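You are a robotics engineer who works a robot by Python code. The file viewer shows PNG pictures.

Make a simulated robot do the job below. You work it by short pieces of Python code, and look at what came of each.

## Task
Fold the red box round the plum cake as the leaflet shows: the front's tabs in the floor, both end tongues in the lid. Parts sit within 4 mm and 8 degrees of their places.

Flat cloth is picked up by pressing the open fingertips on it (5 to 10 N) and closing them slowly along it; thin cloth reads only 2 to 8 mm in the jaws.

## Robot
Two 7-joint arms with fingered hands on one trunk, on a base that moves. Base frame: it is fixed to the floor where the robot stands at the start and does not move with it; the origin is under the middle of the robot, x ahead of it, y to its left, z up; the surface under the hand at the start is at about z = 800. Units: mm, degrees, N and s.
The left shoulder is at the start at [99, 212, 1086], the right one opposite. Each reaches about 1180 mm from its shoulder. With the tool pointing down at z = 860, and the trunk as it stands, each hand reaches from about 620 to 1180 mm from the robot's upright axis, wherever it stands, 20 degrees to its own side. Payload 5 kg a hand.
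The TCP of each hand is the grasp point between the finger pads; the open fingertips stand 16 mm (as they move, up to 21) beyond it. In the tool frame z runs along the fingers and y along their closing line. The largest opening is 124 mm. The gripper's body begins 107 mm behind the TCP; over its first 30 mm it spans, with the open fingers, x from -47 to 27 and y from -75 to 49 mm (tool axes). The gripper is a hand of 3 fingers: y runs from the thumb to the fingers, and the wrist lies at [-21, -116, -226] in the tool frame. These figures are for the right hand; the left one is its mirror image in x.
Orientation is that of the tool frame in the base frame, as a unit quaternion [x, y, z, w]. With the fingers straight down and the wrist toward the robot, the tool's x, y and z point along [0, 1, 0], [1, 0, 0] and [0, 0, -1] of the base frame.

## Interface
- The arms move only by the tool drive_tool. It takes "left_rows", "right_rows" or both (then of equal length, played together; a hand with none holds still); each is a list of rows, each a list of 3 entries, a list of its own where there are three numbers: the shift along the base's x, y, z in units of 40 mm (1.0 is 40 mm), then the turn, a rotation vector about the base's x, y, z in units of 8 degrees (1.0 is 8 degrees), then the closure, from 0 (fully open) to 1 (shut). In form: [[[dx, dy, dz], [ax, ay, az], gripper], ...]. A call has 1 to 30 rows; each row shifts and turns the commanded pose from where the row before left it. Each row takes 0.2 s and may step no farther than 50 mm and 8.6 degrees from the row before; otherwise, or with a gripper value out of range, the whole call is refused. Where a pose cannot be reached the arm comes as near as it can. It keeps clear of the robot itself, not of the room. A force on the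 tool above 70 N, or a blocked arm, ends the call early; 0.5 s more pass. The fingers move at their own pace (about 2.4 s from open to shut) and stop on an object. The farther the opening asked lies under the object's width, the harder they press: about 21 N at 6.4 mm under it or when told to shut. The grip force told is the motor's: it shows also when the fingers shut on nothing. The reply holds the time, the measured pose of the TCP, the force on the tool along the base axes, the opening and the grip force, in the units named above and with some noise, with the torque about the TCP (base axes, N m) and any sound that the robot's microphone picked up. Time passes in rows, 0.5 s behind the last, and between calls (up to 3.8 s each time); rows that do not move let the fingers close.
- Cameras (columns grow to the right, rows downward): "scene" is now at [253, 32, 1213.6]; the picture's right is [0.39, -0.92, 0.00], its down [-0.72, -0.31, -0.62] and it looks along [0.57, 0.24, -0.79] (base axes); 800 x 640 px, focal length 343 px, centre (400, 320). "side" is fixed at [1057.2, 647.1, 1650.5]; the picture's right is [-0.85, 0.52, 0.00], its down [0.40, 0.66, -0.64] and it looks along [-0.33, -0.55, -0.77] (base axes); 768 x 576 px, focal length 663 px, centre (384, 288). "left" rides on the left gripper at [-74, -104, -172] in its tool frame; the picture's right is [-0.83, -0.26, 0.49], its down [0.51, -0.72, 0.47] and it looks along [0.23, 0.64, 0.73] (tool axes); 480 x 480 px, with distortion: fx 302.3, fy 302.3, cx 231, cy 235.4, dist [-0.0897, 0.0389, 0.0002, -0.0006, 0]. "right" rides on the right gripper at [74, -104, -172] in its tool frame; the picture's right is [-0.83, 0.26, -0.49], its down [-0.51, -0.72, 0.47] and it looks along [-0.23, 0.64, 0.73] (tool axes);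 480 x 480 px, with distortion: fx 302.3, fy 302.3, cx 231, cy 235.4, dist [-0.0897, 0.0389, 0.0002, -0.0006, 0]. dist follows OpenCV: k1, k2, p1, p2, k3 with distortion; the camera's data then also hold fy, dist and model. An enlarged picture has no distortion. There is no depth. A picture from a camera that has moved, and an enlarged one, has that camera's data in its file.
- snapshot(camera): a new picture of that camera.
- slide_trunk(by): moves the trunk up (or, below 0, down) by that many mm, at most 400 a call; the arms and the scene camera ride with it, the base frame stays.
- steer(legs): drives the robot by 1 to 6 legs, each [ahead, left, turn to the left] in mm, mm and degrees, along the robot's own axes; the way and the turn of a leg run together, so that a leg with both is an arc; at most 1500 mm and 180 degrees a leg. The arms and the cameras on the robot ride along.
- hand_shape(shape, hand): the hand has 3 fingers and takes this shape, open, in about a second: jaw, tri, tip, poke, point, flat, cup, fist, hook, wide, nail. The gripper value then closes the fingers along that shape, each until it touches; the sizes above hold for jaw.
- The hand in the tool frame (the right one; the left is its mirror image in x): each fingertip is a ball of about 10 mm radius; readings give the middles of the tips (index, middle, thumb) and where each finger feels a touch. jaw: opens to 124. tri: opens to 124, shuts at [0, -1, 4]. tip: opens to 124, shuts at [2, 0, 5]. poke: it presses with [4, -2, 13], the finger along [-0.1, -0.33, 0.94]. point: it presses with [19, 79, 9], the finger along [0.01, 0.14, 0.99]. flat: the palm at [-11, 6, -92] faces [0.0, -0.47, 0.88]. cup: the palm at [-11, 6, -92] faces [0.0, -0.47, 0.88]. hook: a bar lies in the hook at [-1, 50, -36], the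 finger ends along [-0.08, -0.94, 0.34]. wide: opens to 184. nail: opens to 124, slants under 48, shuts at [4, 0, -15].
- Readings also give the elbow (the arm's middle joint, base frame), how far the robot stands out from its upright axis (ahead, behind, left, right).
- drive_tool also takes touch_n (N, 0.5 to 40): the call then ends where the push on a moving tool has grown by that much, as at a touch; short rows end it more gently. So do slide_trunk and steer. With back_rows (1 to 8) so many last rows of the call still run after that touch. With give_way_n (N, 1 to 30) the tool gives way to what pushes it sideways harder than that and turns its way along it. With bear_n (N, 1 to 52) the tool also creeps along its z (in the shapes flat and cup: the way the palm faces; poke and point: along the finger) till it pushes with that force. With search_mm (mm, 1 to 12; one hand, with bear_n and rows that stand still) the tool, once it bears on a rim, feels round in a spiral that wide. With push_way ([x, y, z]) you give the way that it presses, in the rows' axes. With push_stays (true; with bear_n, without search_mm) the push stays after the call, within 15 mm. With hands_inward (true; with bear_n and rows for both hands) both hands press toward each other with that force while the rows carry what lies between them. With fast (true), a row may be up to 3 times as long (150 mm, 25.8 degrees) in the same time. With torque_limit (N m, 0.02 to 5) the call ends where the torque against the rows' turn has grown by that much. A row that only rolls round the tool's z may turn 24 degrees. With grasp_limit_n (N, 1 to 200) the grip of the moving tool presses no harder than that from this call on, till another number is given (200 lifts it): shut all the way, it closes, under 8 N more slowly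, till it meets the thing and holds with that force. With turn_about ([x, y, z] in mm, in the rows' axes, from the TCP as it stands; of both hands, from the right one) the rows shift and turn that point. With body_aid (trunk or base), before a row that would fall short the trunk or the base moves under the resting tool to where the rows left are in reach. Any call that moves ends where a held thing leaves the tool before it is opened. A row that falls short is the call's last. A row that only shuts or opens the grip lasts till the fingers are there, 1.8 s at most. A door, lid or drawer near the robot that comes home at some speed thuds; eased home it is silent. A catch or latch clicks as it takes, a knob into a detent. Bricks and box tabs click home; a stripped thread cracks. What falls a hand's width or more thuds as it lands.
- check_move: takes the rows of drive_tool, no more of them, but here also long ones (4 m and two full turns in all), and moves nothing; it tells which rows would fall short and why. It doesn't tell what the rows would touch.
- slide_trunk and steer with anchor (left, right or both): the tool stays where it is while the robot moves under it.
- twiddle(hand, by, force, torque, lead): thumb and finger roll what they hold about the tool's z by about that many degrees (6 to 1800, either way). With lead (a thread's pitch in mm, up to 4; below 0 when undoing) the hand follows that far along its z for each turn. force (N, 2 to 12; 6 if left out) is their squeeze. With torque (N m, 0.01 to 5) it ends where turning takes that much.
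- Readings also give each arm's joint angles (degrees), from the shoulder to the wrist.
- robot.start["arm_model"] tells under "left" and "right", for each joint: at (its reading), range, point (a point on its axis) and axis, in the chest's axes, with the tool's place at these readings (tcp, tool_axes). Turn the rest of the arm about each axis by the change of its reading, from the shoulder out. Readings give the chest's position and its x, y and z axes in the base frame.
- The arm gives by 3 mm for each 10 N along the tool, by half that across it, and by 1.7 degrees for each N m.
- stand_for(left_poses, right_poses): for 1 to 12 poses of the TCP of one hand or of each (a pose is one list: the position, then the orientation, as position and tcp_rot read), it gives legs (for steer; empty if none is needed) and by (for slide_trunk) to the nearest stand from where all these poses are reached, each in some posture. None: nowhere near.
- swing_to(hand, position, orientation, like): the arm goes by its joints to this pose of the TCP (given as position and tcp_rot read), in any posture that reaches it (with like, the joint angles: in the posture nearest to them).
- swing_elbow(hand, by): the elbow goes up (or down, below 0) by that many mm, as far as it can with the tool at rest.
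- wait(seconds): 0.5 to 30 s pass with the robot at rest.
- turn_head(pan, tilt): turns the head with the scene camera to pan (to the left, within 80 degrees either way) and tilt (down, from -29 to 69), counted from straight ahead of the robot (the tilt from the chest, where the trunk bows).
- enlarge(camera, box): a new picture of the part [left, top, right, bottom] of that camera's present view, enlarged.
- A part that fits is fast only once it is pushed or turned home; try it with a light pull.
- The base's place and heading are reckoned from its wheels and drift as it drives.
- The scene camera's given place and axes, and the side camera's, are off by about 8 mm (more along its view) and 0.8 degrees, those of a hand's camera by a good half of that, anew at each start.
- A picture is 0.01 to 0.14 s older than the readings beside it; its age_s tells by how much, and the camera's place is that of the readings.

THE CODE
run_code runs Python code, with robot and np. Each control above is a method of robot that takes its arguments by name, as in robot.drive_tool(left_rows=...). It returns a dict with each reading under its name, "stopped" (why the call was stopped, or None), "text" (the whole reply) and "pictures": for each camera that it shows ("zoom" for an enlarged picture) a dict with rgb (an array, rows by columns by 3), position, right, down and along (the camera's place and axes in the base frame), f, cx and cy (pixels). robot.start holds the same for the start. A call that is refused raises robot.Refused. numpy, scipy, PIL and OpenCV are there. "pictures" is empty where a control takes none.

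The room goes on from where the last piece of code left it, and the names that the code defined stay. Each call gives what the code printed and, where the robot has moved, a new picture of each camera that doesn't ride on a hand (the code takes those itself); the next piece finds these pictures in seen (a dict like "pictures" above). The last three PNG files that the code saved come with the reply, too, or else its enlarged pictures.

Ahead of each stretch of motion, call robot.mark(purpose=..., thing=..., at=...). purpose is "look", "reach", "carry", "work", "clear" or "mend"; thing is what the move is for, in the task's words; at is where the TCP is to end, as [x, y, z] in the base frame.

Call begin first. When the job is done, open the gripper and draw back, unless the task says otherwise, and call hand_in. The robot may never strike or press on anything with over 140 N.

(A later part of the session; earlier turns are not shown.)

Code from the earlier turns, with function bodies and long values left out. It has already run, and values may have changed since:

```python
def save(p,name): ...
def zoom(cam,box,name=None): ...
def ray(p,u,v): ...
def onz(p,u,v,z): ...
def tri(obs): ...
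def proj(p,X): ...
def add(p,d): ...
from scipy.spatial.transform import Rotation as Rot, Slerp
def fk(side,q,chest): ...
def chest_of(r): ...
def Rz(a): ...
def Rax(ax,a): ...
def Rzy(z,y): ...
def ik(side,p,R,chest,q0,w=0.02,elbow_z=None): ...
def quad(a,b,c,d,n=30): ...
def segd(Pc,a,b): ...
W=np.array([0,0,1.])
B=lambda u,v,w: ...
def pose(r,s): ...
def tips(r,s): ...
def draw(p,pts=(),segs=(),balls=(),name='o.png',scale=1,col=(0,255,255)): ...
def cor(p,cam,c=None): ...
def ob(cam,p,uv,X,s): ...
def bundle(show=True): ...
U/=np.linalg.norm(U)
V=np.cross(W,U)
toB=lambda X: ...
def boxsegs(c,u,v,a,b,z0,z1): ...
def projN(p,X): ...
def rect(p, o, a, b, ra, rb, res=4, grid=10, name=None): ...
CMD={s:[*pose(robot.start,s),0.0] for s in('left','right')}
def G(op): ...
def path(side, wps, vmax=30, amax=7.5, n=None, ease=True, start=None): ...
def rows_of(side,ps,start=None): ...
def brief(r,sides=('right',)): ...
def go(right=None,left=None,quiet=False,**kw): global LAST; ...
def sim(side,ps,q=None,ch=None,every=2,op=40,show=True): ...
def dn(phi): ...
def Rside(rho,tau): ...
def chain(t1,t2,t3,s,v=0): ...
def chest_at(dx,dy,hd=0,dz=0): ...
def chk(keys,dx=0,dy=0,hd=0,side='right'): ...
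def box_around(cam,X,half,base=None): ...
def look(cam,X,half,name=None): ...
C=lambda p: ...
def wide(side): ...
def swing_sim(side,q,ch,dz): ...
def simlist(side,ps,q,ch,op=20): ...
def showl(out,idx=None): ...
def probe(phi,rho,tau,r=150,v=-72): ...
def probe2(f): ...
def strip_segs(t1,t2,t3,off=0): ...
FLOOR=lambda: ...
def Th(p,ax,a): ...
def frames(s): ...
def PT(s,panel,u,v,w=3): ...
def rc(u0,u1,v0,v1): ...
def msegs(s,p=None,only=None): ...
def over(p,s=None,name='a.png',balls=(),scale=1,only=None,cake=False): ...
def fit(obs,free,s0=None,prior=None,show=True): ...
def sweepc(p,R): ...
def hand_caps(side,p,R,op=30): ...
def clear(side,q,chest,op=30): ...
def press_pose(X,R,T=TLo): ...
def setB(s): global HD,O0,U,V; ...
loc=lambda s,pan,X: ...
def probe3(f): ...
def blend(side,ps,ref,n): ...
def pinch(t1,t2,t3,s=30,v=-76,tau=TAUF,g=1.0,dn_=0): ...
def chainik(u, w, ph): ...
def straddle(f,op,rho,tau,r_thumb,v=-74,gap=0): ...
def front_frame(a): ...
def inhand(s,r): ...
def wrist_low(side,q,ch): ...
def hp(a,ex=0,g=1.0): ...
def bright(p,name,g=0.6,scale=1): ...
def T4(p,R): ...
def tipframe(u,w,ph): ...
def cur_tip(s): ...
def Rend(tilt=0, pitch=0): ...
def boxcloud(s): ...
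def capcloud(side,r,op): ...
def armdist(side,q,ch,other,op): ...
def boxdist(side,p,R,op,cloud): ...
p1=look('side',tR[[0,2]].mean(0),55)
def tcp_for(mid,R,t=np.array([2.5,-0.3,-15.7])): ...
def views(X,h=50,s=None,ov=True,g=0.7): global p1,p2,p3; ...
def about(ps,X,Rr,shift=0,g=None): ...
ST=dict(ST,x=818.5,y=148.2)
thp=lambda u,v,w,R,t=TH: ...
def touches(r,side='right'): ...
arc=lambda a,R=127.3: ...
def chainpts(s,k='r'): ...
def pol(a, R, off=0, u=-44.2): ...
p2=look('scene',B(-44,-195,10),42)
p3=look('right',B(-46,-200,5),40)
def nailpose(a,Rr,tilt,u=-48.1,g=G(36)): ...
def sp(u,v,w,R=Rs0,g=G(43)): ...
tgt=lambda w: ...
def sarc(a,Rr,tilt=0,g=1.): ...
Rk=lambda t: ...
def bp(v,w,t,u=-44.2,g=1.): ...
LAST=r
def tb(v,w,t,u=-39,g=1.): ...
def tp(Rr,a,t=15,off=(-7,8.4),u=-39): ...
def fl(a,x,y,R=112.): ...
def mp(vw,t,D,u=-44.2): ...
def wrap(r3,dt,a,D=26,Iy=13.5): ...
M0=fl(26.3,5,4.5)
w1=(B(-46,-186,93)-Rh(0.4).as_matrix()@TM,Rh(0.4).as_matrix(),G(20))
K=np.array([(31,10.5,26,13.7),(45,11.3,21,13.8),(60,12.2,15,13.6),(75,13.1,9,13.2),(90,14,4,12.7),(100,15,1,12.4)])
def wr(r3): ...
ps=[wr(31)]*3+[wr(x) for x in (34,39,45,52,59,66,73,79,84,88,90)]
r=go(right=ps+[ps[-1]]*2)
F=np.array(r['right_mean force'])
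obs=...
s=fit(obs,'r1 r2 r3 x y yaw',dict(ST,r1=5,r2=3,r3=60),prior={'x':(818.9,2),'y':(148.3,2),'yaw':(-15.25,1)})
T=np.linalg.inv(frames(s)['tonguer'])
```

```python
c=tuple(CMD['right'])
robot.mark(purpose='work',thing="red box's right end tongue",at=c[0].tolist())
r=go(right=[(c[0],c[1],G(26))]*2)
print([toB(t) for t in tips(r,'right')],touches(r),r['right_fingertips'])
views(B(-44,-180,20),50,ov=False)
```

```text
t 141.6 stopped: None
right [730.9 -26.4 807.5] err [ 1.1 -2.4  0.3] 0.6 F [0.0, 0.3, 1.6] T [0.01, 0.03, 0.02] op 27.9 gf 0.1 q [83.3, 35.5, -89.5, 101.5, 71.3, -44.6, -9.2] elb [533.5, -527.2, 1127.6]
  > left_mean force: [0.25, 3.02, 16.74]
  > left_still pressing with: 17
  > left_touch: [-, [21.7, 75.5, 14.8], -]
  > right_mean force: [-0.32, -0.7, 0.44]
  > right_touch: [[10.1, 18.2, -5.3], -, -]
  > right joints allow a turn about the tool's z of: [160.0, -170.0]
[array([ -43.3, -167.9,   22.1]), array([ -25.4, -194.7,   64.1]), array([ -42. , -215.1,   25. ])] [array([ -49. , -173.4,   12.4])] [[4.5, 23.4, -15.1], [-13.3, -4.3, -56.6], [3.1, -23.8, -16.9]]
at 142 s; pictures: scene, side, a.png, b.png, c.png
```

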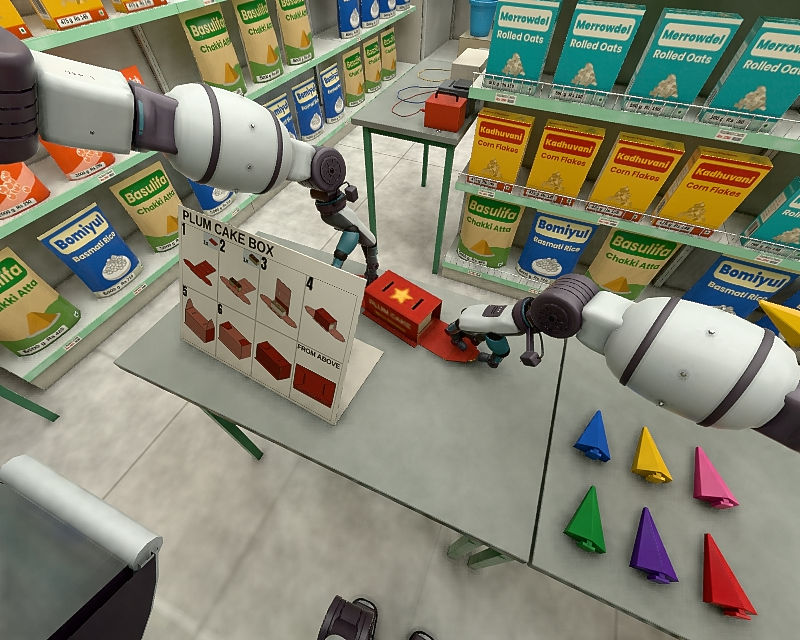

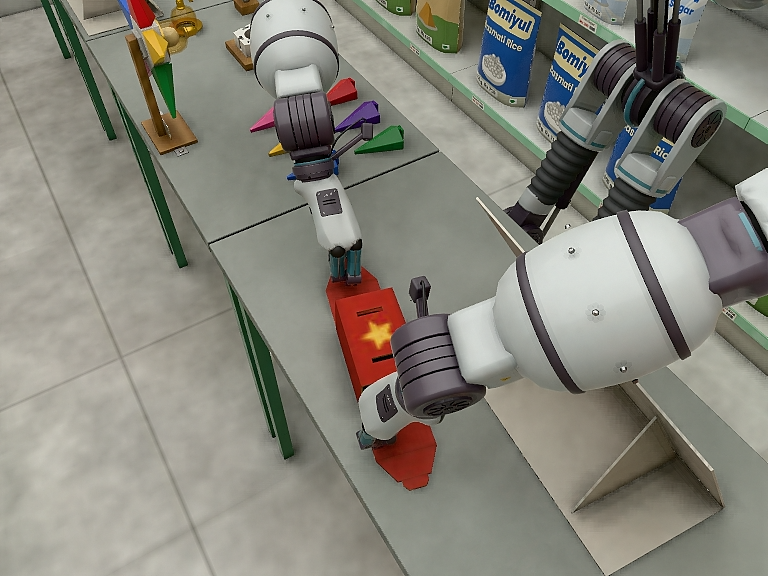

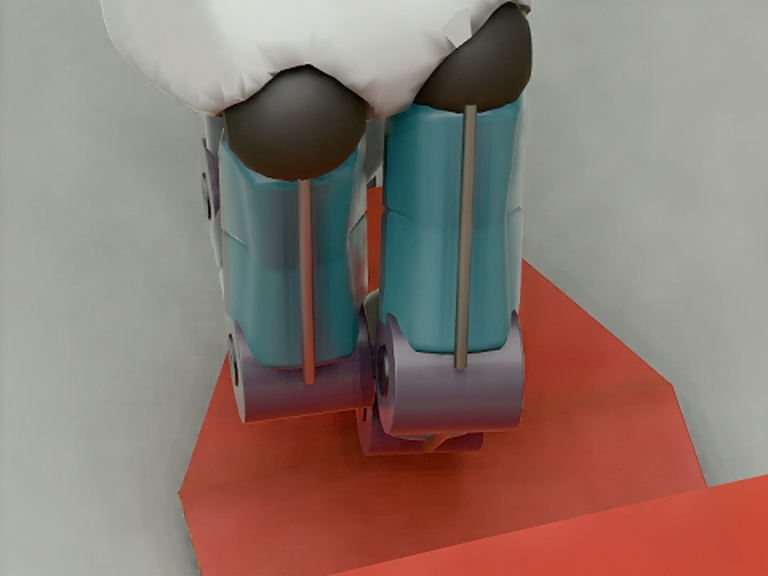

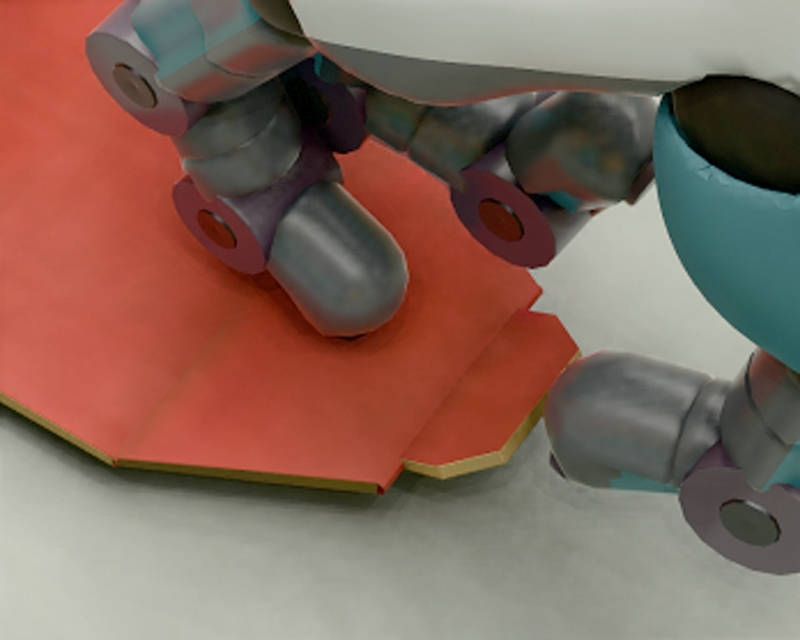

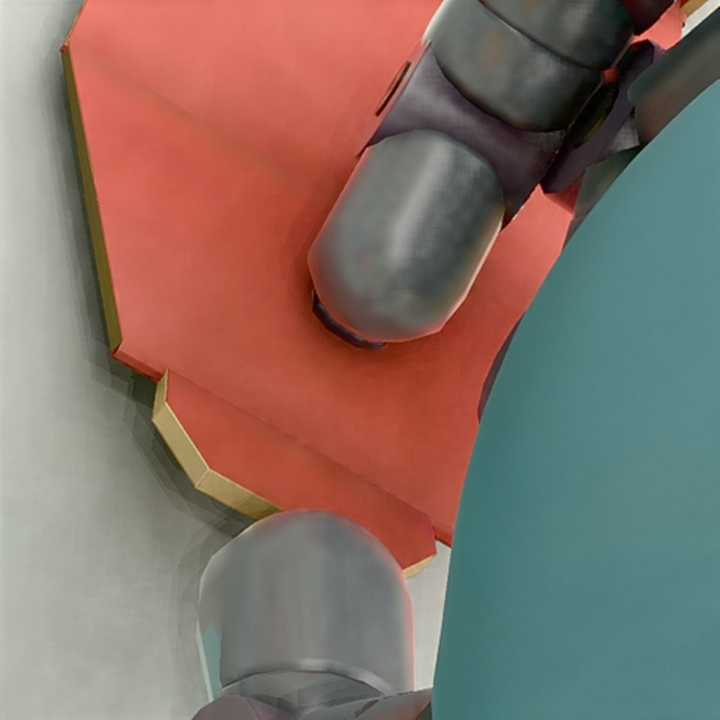

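```python
obs=[(p1,(179,493),'endr',(0,-155,3)),(p1,(672,384),'endr',(-88.2,-155,3)),
(p2,(117,459),'endr',(-88.2,-155,3)),(p2,(379,484),'flapr',(-68,-192,3)),(p2,(499,451),'tonguer',(-56.2,-207.3,3)),(p2,(507,462),'tonguer',(-56.2,-207.3,0)),(p2,(440,466),'tonguer',(-62.4,-199,3)),(p2,(555,315),'tonguer',(-26,-199,3)),(p2,(541,288),'flapr',(-20.5,-192,3)),(p2,(579,348),'tonguer',(-32.2,-207.3,3)),
(p3,(69/1.5,48/1.5),'endr',(-88.2,-155,3)),(p3,(121/1.5,343/1.5),'flapr',(-68,-192,3)),(p3,(210/1.5,469/1.5),'tonguer',(-56.2,-207.3,3)),(p3,(197/1.5,488/1.5),'tonguer',(-56.2,-207.3,0)),(p3,(167/1.5,403/1.5),'tonguer',(-62.4,-199,3)),(p3,(436/1.5,553/1.5),'tonguer',(-32.2,-207.3,3))]
s=fit(obs,'r1 r2 r3 x y yaw',dict(ST,r1=5,r2=3,r3=30),prior={'x':(818.9,1),'y':(148.3,1),'yaw':(-15.25,0.5)})
print(chainpts(s),toB(PT(s,'tonguer',-44.2,-207.3,0)),toB(PT(s,'tonguer',-44.2,-207.3,3)),toB(PT(s,'tonguer',-44.2,-192,1.5)))
T=np.linalg.inv(frames(s)['tonguer'])
for t in list(tips(LAST,'right'))+[B(*x) for x in touches(LAST)]: print((T@np.r_[t,1])[:3])
print(toB(tri([(C(p2),507,462),(C(p3),197/1.5,488/1.5)])[0]),toB(tri([(C(p2),379,484),(C(p3),121/1.5,343/1.5)])[0]))
```

```text
{'r1': 4.9, 'r2': 5.0, 'r3': 24.1, 'x': 821.1, 'y': 146.0, 'yaw': -16.3} res [1, -7, 4, 0, -8, 3, 1, 0, -2, -3, -4, 1, -8, 0, 1, 0, 1, 0, -1, 0, -2, -1, 3, 4, 5, 1, 3, 3, 1, 0, -18, 19, 2, -2, -2]
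[array([-154.7,    7.9]), array([-191.2,   14.3]), array([-203.9,   22.8])] [ -45.2 -205.5   21.6] [ -45.2 -203.8   24.1] [ -44.9 -192.    14.3]
[ -43.  -176.4   21.4]
[ -24.6 -221.9   41.5]
[ -40.9 -217.1   -2.6]
[ -48.6 -175.6   10.3]
[ -58.4 -206.2   24.1] [ -69.7 -191.5   17. ]
at 142 s; pictures: none, as the robot has not moved
```

```python
obs[-1]=(p3,(436/1.5,553/1.5),'tonguer',(-26,-199,3))
s=fit(obs,'r1 r2 r3 x y yaw',dict(ST,r1=5,r2=3,r3=30),prior={'x':(818.9,1),'y':(148.3,1),'yaw':(-15.25,0.5)})
print(chainpts(s),toB(PT(s,'tonguer',-44.2,-207.3,0)),toB(PT(s,'tonguer',-44.2,-207.3,3)),toB(PT(s,'tonguer',-44.2,-192,1.5)))
p4=look('side',B(-44,-20,60),110);p5=look('scene',B(-60,-40,40),110)
over(p4,s,'a.png');over(p5,s,'b.png')
```

```text
{'r1': 4.9, 'r2': 5.0, 'r3': 23.2, 'x': 821.1, 'y': 146.0, 'yaw': -16.3} res [1, -7, 4, 0, -9, 3, 0, 0, -2, -1, -4, 2, -8, 1, 1, 0, 0, 0, 0, 1, -2, -1, 3, 4, 4, 2, 2, 4, 1, 0, 8, 8, 2, -2, -2]
[array([-154.7,    7.9]), array([-191.2,   14.3]), array([-204. ,   22.7])] [ -45.3 -205.6   21.4] [ -45.2 -203.9   23.9] [ -45.  -191.9   14.3]
at 142 s; pictures: a.png, b.png
```

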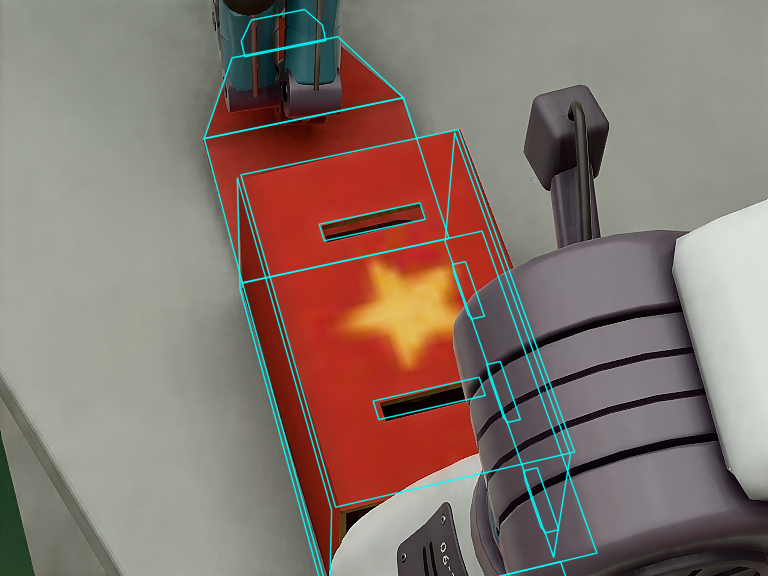

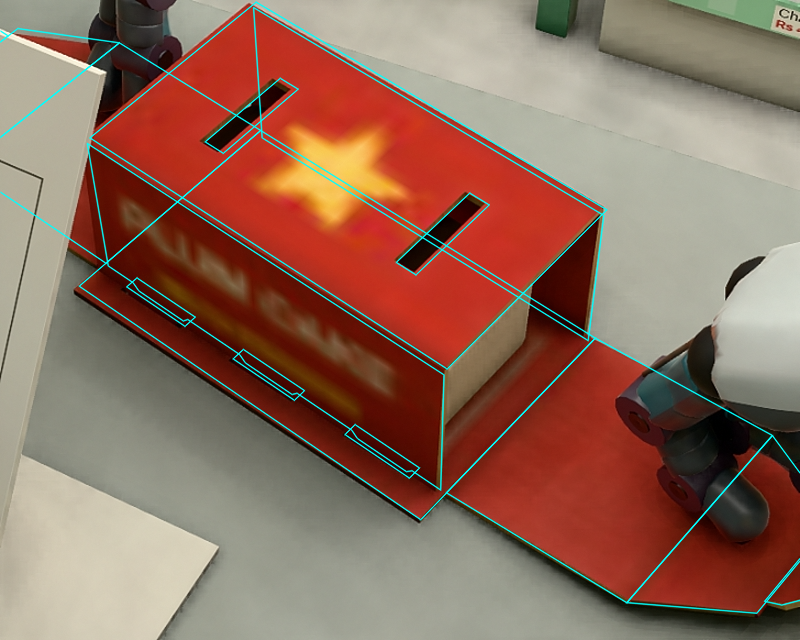

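```python
CMD['right'][0]=pose(LAST,'right')[0]
TB=np.array([3.1,-23.8,-16.9])
def th(v,w,t,u=-43,g=G(26)): R=Rend(t);return (B(u,v,w)-R@TB,R,g)
print(np.degrees(Rot.from_matrix(CMD['right'][1]@Rend(0).T).as_rotvec())@U)
ps=[th(-215.1,26.5,-4.5,-42.3),th(-213.8,27,-5),th(-211.5,26.8,-5),th(-208.8,26,-4.5),th(-206,24.8,-3.5),th(-203,23.3,-2.5),th(-200,21.8,-1),th(-197.3,20.6,0)]
robot.mark(purpose='work',thing="red box's right end tongue",at=ps[-1][0].tolist())
r=go(right=ps+[ps[-1]]*2)
print([toB(t) for t in tips(r,'right')],touches(r),r['right_fingertips'])
F=np.array(r['right_mean force']);print('F box',F@U,F@V,F@W)
views(B(-44,-185,15),45,ov=False)
```

```text
-1.8106704645446694
t 143.7 stopped: None
right [734.1  -8.4 804.2] err [-0.7  0.2  0.5] 0.3 F [-1.8, -3.1, 1.6] T [-0.02, 0.04, 0.02] op 27.4 gf 0.1 q [82.4, 33.9, -89.0, 100.3, 70.1, -43.6, -8.7] elb [537.4, -516.4, 1116.1]
  > left_mean force: [0.4, 3.06, 17.86]
  > left_still pressing with: 17
  > left_touch: [-, [21.4, 74.3, 15.9], -]
  > right_mean force: [-1.28, -3.93, 3.87]
  > right_touch: [-, -, [-3.5, -16.0, -5.5]]
  > right joints allow a turn about the tool's z of: [160.0, -170.0]
[array([ -45.2, -150.8,   19.4]), array([ -27.3, -177.8,   60.8]), array([ -42.5, -197.5,   21.5])] [array([ -37.2, -189.5,    9.7])] [[4.7, 22.7, -15.2], [-13.3, -4.3, -56.6], [1.8, -24.0, -17.3]]
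F box -0.2012151016810397 -4.128294137153444 3.87
at 144 s; pictures: scene, side, a.png, b.png, c.png
```

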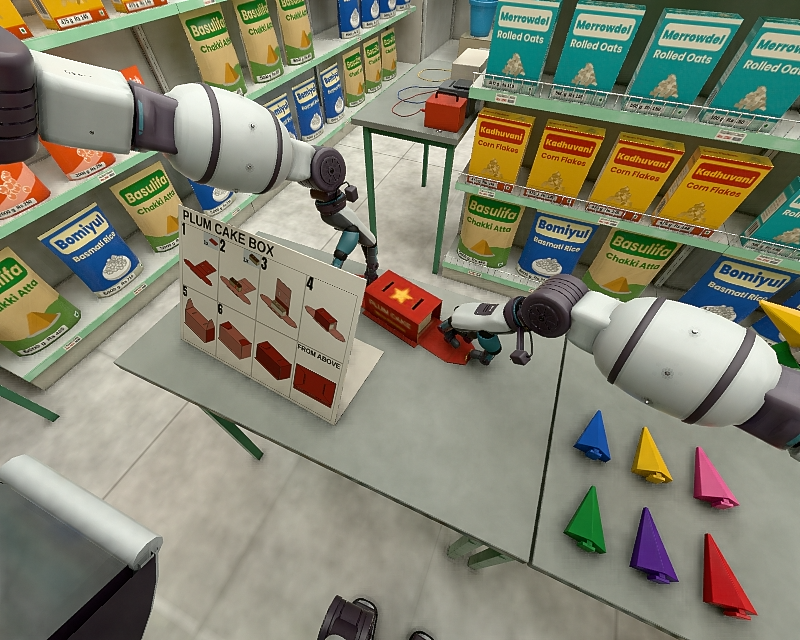

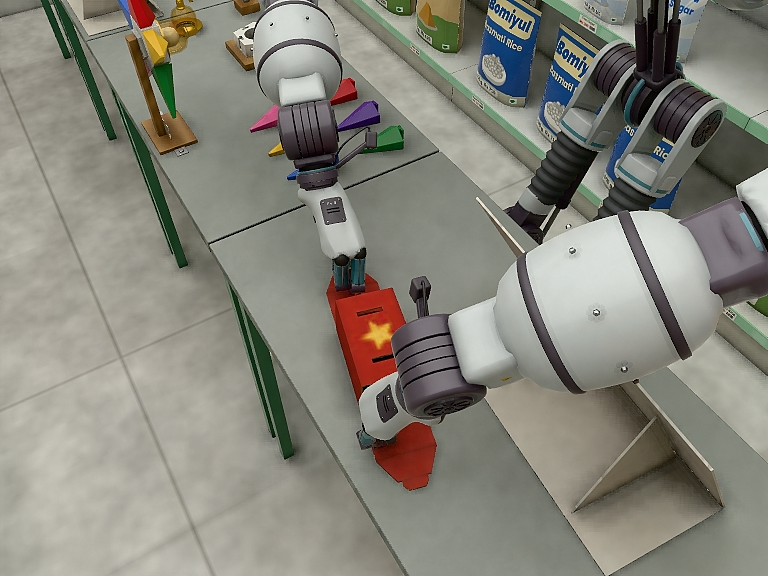

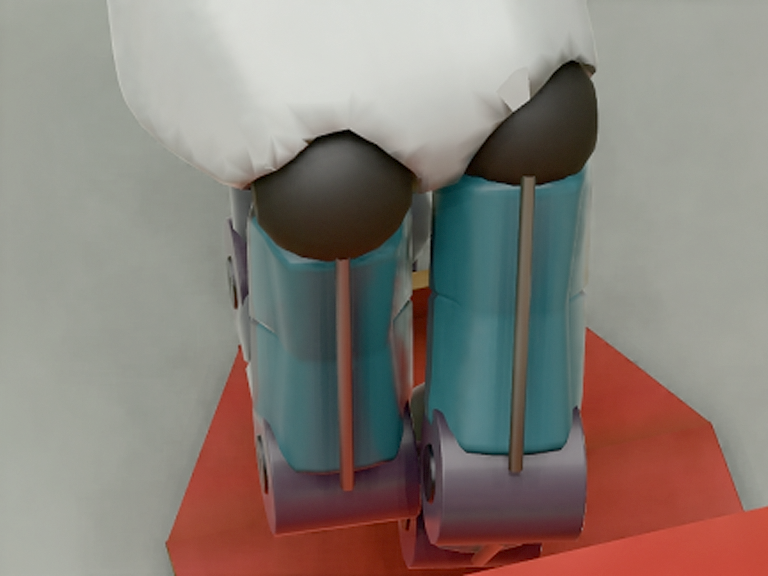

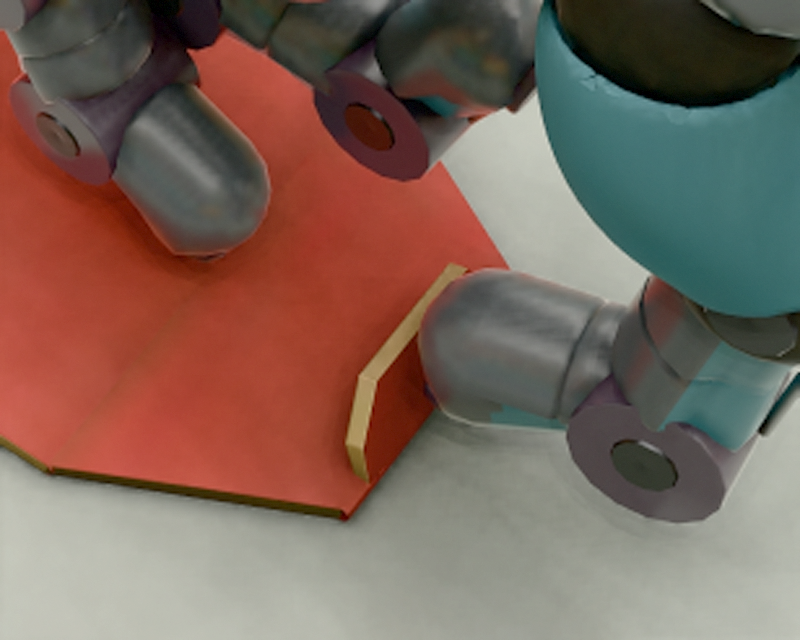

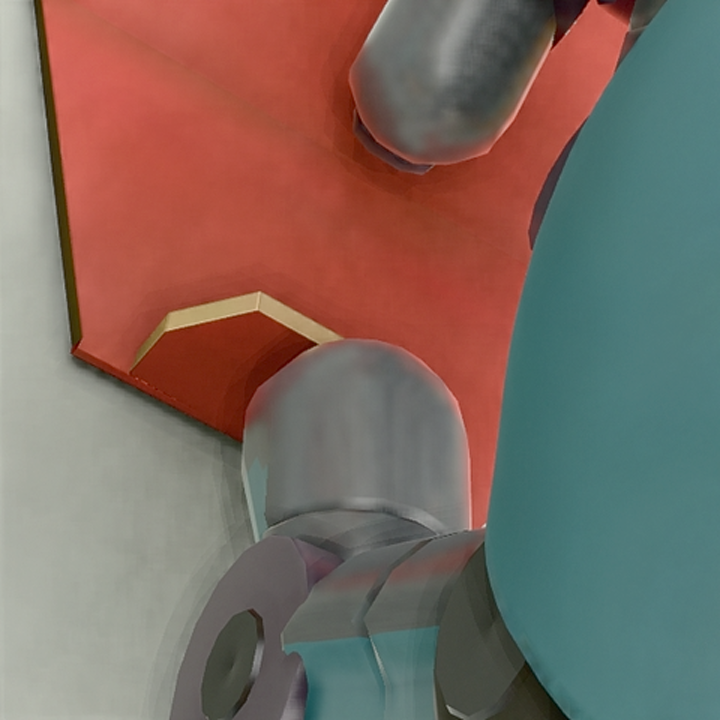

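```python
ps=[th(-195.3,20.1,0),th(-193.2,19.1,0.3),th(-191.2,17.7,0.6),th(-189.6,16,1),th(-188.5,14.3,1.3),th(-188,13,1.5)]
robot.mark(purpose='work',thing="red box's right end tongue",at=ps[-1][0].tolist())
r=go(right=ps+[ps[-1]]*2)
print([toB(t) for t in tips(r,'right')],touches(r),r['right_fingertips'])
F=np.array(r['right_mean force']);print('F box',F@U,F@V,F@W)
views(B(-44,-185,15),45,ov=False)
```

```text
t 145.9 stopped: None
right [735.6   1.  797.7] err [-1.7  0.2  1. ] 0.3 F [0.3, 0.8, 3.3] T [-0.07, -0.02, -0.05] op 26.5 gf 0.1 q [81.5, 33.1, -88.7, 99.1, 70.4, -42.0, -9.6] elb [536.6, -511.3, 1111.3]
  > left_mean force: [0.43, 3.08, 17.3]
  > left_still pressing with: 17
  > left_touch: [-, [22.2, 74.6, 15.6], -]
  > right_mean force: [-0.03, 0.05, 2.28]
  > right_touch: [-, -, [-3.9, -13.3, -6.4]]
  > right joints allow a turn about the tool's z of: [120.0, -170.0]
[array([ -46.2, -141.7,   13.5]), array([ -28.2, -169.8,   54.1]), array([ -44.4, -187.6,   13.8])] [array([ -37.8, -177.5,    3.7])] [[4.7, 22.7, -15.2], [-13.3, -4.3, -56.6], [2.7, -23.2, -16.7]]
F box -0.04209518043776313 0.040348429757701414 2.28
at 146 s; pictures: scene, side, a.png, b.png, c.png
```

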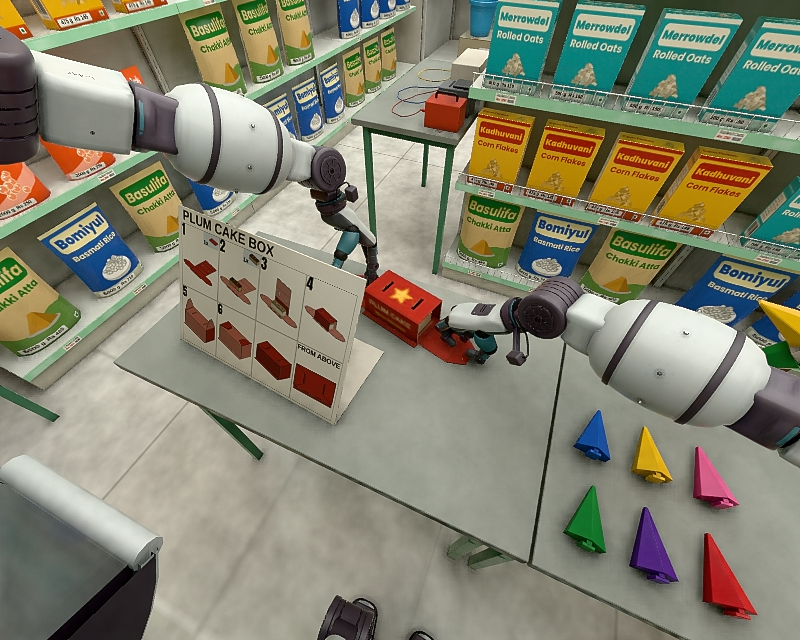

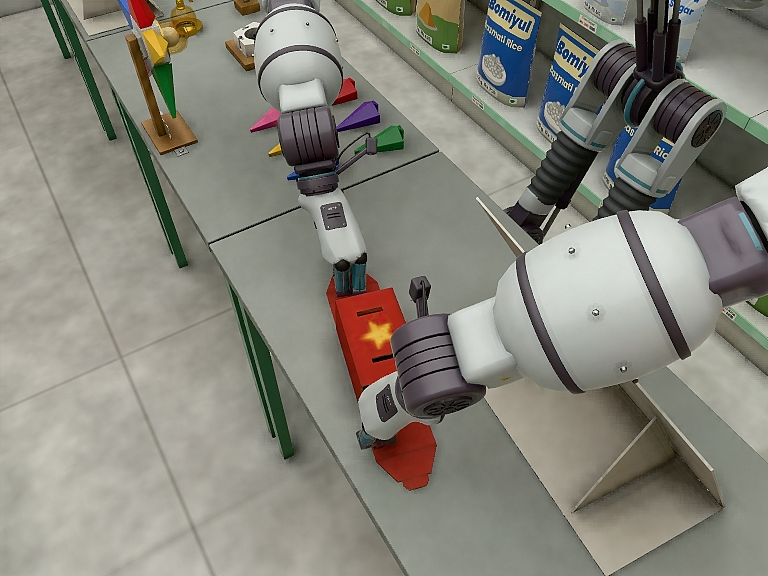

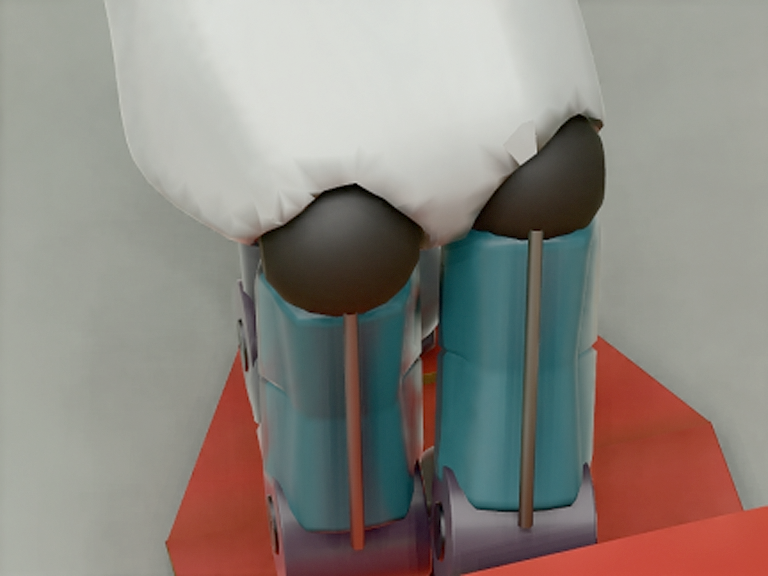

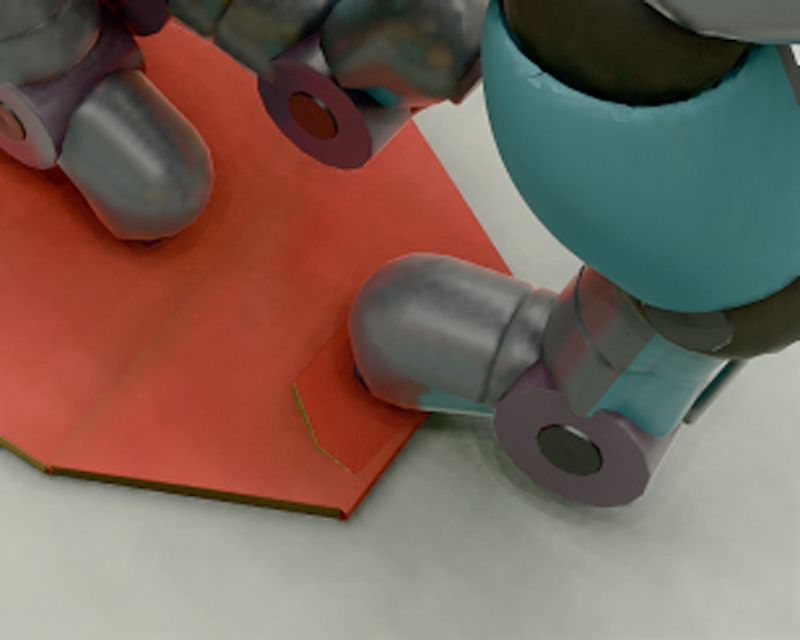

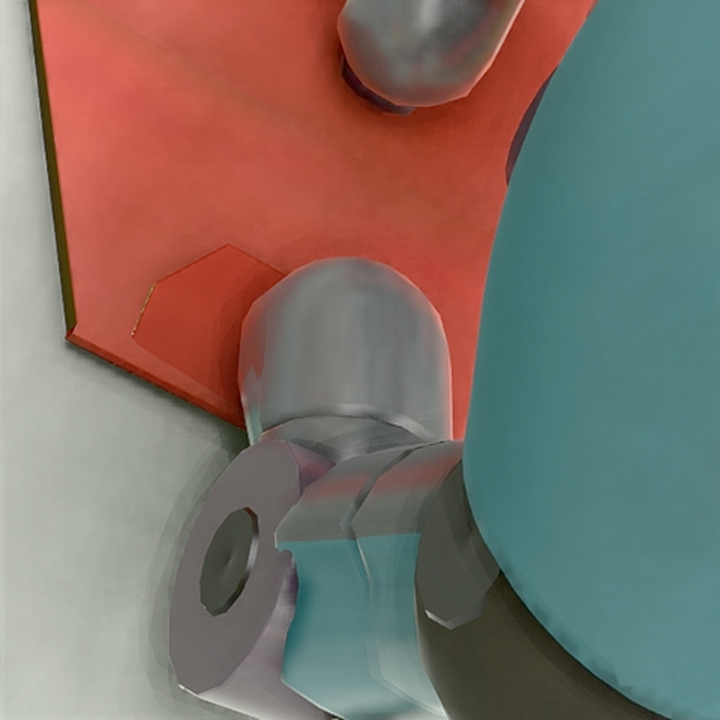

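```python
ps=[th(-188.6,15.3,-1),th(-190.3,18,-3.5),th(-193.5,20,-5.5),th(-198,21,-6.5),th(-203,21,-6.5),th(-206,21,-6.5)]
robot.mark(purpose='work',thing="red box's right end tongue",at=ps[-1][0].tolist())
r=go(right=ps+[ps[-1]]*1)
print([toB(t) for t in tips(r,'right')],touches(r),r['right_fingertips'])
views(B(-44,-185,15),45,ov=False)
```

```text
t 147.8 stopped: None
right [730.3 -19.9 801.8] err [-1.6 -0.9  0.3] 0.3 F [1.0, -0.4, 1.0] T [0.01, 0.0, 0.01] op 26.7 gf 0.0 q [84.7, 32.4, -90.9, 99.7, 69.9, -49.2, -6.4] elb [549.7, -503.6, 1130.2]
  > left_still pressing with: 17
  > left_touch: [-, [21.8, 74.1, 16.3], -]
  > right_touch: [[8.9, 22.5, -4.9], -, -]
  > right joints allow a turn about the tool's z of: [110.0, -170.0]
[array([ -45.8, -161.3,   14.4]), array([ -27.9, -183.6,   58.5]), array([ -44.4, -208.1,   21.1])] [array([ -50. , -162.6,    4.2])] [[4.7, 22.7, -15.2], [-13.3, -4.3, -56.6], [3.1, -24.5, -16.7]]
at 148 s; pictures: scene, side, a.png, b.png, c.png
```

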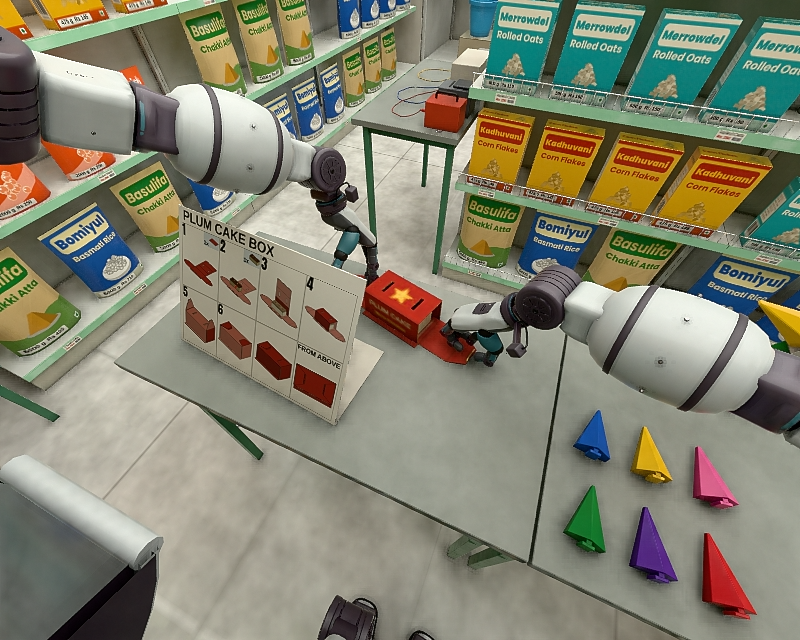

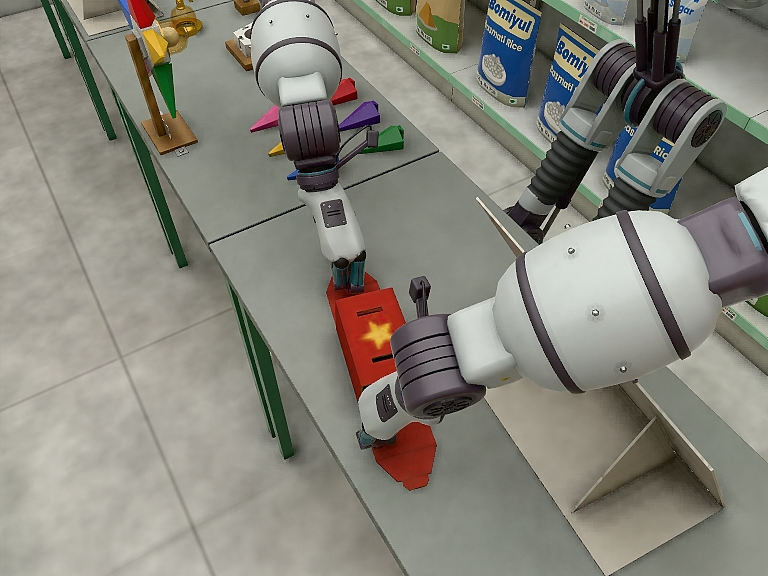

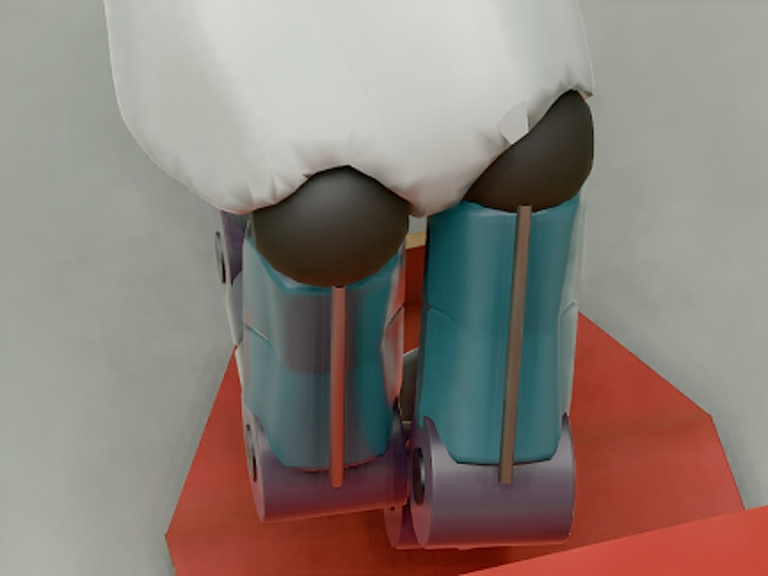

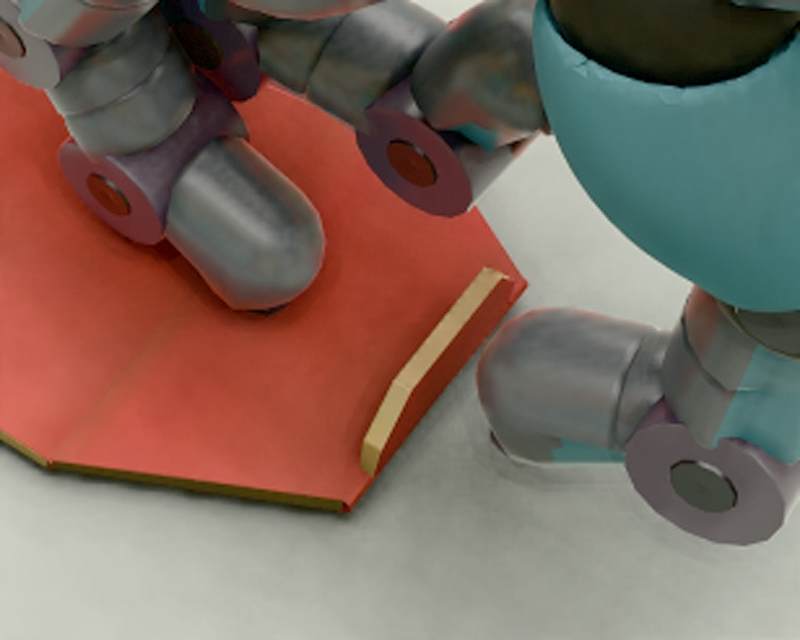

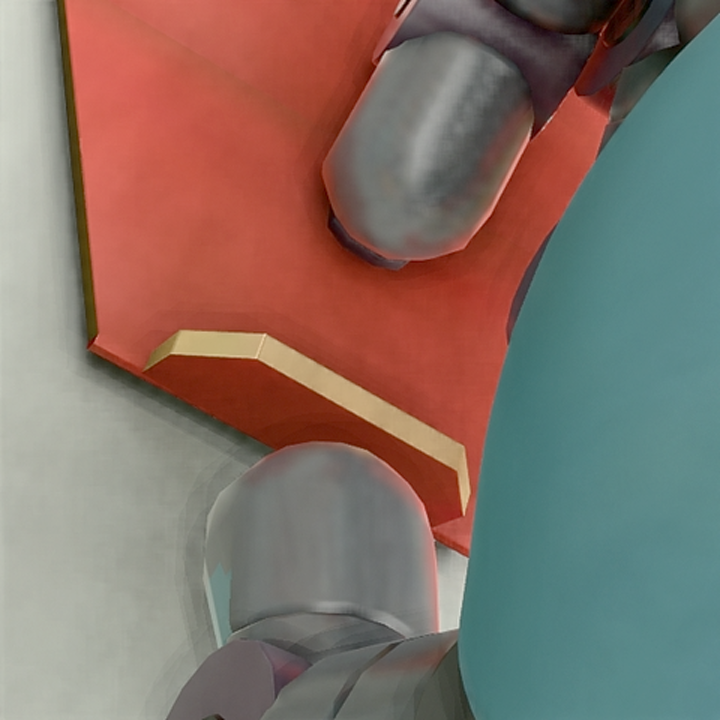

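```python
obs=[(p2,(49,461),'endr',(-88.2,-155,3)),(p2,(341,501),'flapr',(-68,-192,3)),(p2,(526,283),'flapr',(-20.5,-192,3)),(p2,(393,382),'tonguer',(-56.2,-207.3,3)),(p2,(410,389),'tonguer',(-56.2,-207.3,0)),(p2,(486,267),'tonguer',(-32.2,-207.3,3)),(p2,(502,274),'tonguer',(-32.2,-207.3,0)),(p2,(362,441),'tonguer',(-62.4,-199,3)),(p2,(378,447),'tonguer',(-62.4,-199,0)),
(p3,(97/1.5,335/1.5),'flapr',(-68,-192,3)),(p3,(267/1.5,335/1.5),'tonguer',(-56.2,-207.3,3)),(p3,(258/1.5,358/1.5),'tonguer',(-56.2,-207.3,0)),(p3,(178/1.5,331/1.5),'tonguer',(-62.4,-199,3)),(p3,(170/1.5,353/1.5),'tonguer',(-62.4,-199,0)),(p3,(465/1.5,446/1.5),'tonguer',(-32.2,-207.3,3)),(p3,(456/1.5,470/1.5),'tonguer',(-32.2,-207.3,0))]
for o in (obs[:9],obs[9:]):
    s=fit(o,'r3 x y',dict(ST,r1=0.5,r2=0.5,r3=90))
s=fit(obs,'r1 r3 x y',dict(ST,r1=0.5,r2=0.5,r3=90))
```

```text
{'r3': 94.8, 'x': 820.3, 'y': 148.4} res [-2, -5, 9, -1, -1, -6, -1, -2, 1, 1, -4, 0, -2, 3, 2, 3, 5, 8]
{'r3': 92.4, 'x': 819.7, 'y': 148.4} res [3, 0, -1, -2, -1, 0, -1, 0, -3, 2, 1, -1, 2, 1]
{'r1': 0.4, 'r3': 93.5, 'x': 820.0, 'y': 148.5} res [-3, -3, 8, 1, -2, -4, 0, 1, 2, 5, -3, 3, -1, 6, 2, 6, 4, 11, 4, 0, 2, -3, 2, -1, 0, -1, -1, 1, 3, -2, 4, -1]
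at 148 s; pictures: none, as the robot has not moved
```

```python
ST.update(x=819.4,y=148.4,r1=24,r2=0,r3=93.5);setB(ST)
TB=np.array([2.0,-33.6,-16.6])
def push(r1,r2,sc=None,sn=None,t=15,pen=0.,u=-44,g=G(45),TB_=None):
    # thumb on the flap's outer face: ball centre at sc, or nail edge at sn, from the flap hinge
    a1=np.radians(r1);a=np.radians(r1+r2)
    Hh=np.array([-80-75*np.cos(a1),1.4+75*np.sin(a1)]);d=np.array([-np.cos(a),np.sin(a)]);n=np.array([-np.sin(a),-np.cos(a)])
    gh=np.radians(r1+r2-90+t);e=np.radians(55)-gh
    dist=max(10.4,12.9*np.cos(e))+1.35-pen
    if sc is None: sc=sn+12.9*np.sin(e)
    c=Hh+sc*d+dist*n;R=Rend(t);return (B(u,*c)-R@(TB if TB_ is None else TB_),R,g)
PH1=[push(a,r2,sc=s_,t=t) for a,r2,s_,t in [(22,0,32,22),(30,2,33,22),(39,3,33.5,21),(49,3,34,20),(59,3,34.5,19),(69,3,35,18),(78,3,35.5,17),(85,4,36,16)]]
PH2=[push(90,r2,sn=s_,t=t) for r2,s_,t in [(6,28.5,15),(14,28,14),(23,27.5,13),(33,27,11.5),(43,26.7,10),(52,26.7,8.5),(59,26.7,7.5),(63,26.7,7)]]
PH3=[push(90,r2,sn=s_,t=t) for r2,s_,t in [(70,26.8,6),(78,27,5),(85,27,4),(90,27,3)]]
q=np.array(LAST['right_joint angles']);ch=chest_of(LAST)
out=simlist('right',PH1+PH2+PH3,q,ch,45);showl(out)
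for p,R,g in PH1+PH2+PH3: print(toB(p+R@TB).round(1),toB(p+R@np.array([4.4,33,-14])).round())
```

```text
    0 e0.0 [ 74  38 -82 101  83 -24 -28] [ 489 -546 1080] (42, 'thumb1')
    1 e0.0 [ 75  38 -82 102  82 -25 -25] [ 493 -546 1086] (58, 'thumb1')
    2 e0.0 [ 76  37 -82 102  80 -27 -21] [ 502 -541 1092] (74, 'thumb1')
    3 e0.0 [ 78  36 -81 103  77 -29 -18] [ 512 -532 1098] (90, 'thumb1')
    4 e0.0 [ 79  34 -81 102  76 -31 -15] [ 523 -520 1103] (103, 'thumb1')
    5 e0.0 [ 80  32 -81 102  74 -33 -12] [ 534 -505 1107] (114, 'thumb1')
    6 e0.0 [ 81  30 -81 101  73 -35 -10] [ 545 -490 1110] (121, 'thumb1')
    7 e0.0 [ 82  28 -82  99  72 -36  -9] [ 553 -476 1113] (126, 'thumb1')
    8 e0.0 [ 83  27 -82  98  72 -37  -8] [ 560 -464 1114] (128, 'thumb1')
    9 e0.0 [ 83  26 -82  98  72 -38  -7] [ 564 -458 1116] (127, 'thumb1')
    10 e0.0 [ 84  25 -82  97  71 -39  -7] [ 567 -451 1117] (126, 'thumb1')
    11 e0.0 [ 84  24 -83  96  71 -41  -6] [ 571 -443 1120] (124, 'thumb1')
    12 e0.0 [ 85  23 -83  95  71 -42  -6] [ 575 -435 1122] (122, 'thumb1')
    13 e0.0 [ 85  22 -84  94  71 -43  -5] [ 579 -428 1124] (120, 'thumb1')
    14 e0.0 [ 85  21 -84  94  71 -44  -5] [ 581 -423 1125] (118, 'thumb1')
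    15 e0.0 [ 86  21 -84  93  71 -44  -5] [ 582 -420 1125] (117, 'thumb1')
    16 e0.0 [ 86  21 -85  93  71 -45  -5] [ 584 -415 1126] (114, 'thumb1')
    17 e0.0 [ 86  20 -85  92  71 -46  -4] [ 586 -410 1127] (111, 'thumb1')
    18 e0.0 [ 86  19 -85  91  71 -46  -4] [ 588 -406 1128] (108, 'thumb1')
    19 e0.0 [ 86  19 -86  91  71 -47  -4] [ 589 -402 1129] (107, 'thumb1')
[ -44.  -183.6   30.6] [ -46. -121.   53.]
[ -44.  -179.2   46.4] [ -46. -116.   69.]
[ -44.  -171.    62.3] [ -46. -108.   84.]
[ -44.  -159.4   77.6] [-46. -96.  98.]
[ -44.  -145.2   90.6] [-46. -81. 110.]
[ -44.  -128.9  101.1] [-46. -65. 119.]
[ -44.  -112.8  108. ] [-46. -48. 125.]
[-44.  -98.9 111.9] [-46. -34. 128.]
[-44.  -88.2 113.2] [-46. -23. 128.]
[-44.  -84.3 112.4] [-46. -19. 126.]
[-44.  -80.1 110.9] [-46. -15. 123.]
[-44.  -75.8 108.7] [-46. -10. 119.]
[-44.  -71.9 106. ] [-46.  -6. 115.]
[-44.  -68.7 103.3] [-46.  -2. 111.]
[-44.  -66.5 100.8] [-46.  -0. 107.]
[-44.  -65.5  99.3] [-46.   1. 105.]
[-44.  -63.7  96.6] [-46.   3. 101.]
[-44.  -62.2  93.2] [-46.   4.  96.]
[-44.  -61.3  90.1] [-46.   5.  92.]
[-44.  -60.9  88.1] [-46.   6.  89.]
at 148 s; pictures: none, as the robot has not moved
```

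```python
pl,Rl=pose(LAST,'left');oth=hand_caps('left',pl,Rl,124)
_,_,ptl,_=fk('left',np.array(LAST['left_joint angles']),ch);d=ptl[3]-ptl[5];d/=np.linalg.norm(d);oth['bulge']=(ptl[5]+d*150,ptl[5]+d*180,80)
print([armdist('right',out[i][0],ch,oth,45) for i in (8,12,15,19)])
CMD['right'][0]=pose(LAST,'right')[0]
def th(v,w,t,u=-44,g=G(45)): R=Rend(t);return (B(u,v,w)-R@TB,R,g)
c=CMD['right'];T0=toB(c[0]+c[1]@TB);print(T0)
ps=path('right',[th(-214,23,6),th(-207,22,17),th(-201,23,21)],n=6)
robot.mark(purpose='reach',thing="red box's right end flap",at=ps[-1][0].tolist())
r=go(right=ps)
print([toB(t) for t in tips(r,'right')],touches(r),r['right_fingertips'])
views(B(-44,-175,40),55,ov=False)
```

```text
[(111, 'fing1', 'palm'), (88, 'fing1', 'palm'), (79, 'fing1', 'palm'), (72, 'fing1', 'palm')]
[ -43.7 -217.3   22.1]
t 149.4 stopped: None
right [736.6   0.8 819.3] err [ 0.8 -0.7 -0.2] 0.4 F [-0.2, -0.5, 0.1] T [-0.01, -0.04, 0.02] op 44.9 gf 0.0 q [75.1, 39.5, -84.6, 101.1, 85.6, -23.4, -29.2] elb [488.5, -555.8, 1092.3]
  > left_still pressing with: 17
  > left_touch: [-, [22.3, 73.6, 14.8], -]
  > right_touch: [-, -, [2.4, -22.4, -13.8]]
  > right joints allow a turn about the tool's z of: [0.0, -170.0]
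[array([ -43.2, -139.9,   45.6]), array([ -27.5, -188.5,   70.5]), array([ -43.4, -199.7,   22.2])] [array([ -43.5, -190. ,   24.2])] [[2.4, 32.1, -15.8], [-13.3, -4.3, -56.6], [2.3, -32.1, -15.4]]
at 149 s; pictures: scene, side, a.png, b.png, c.png
```

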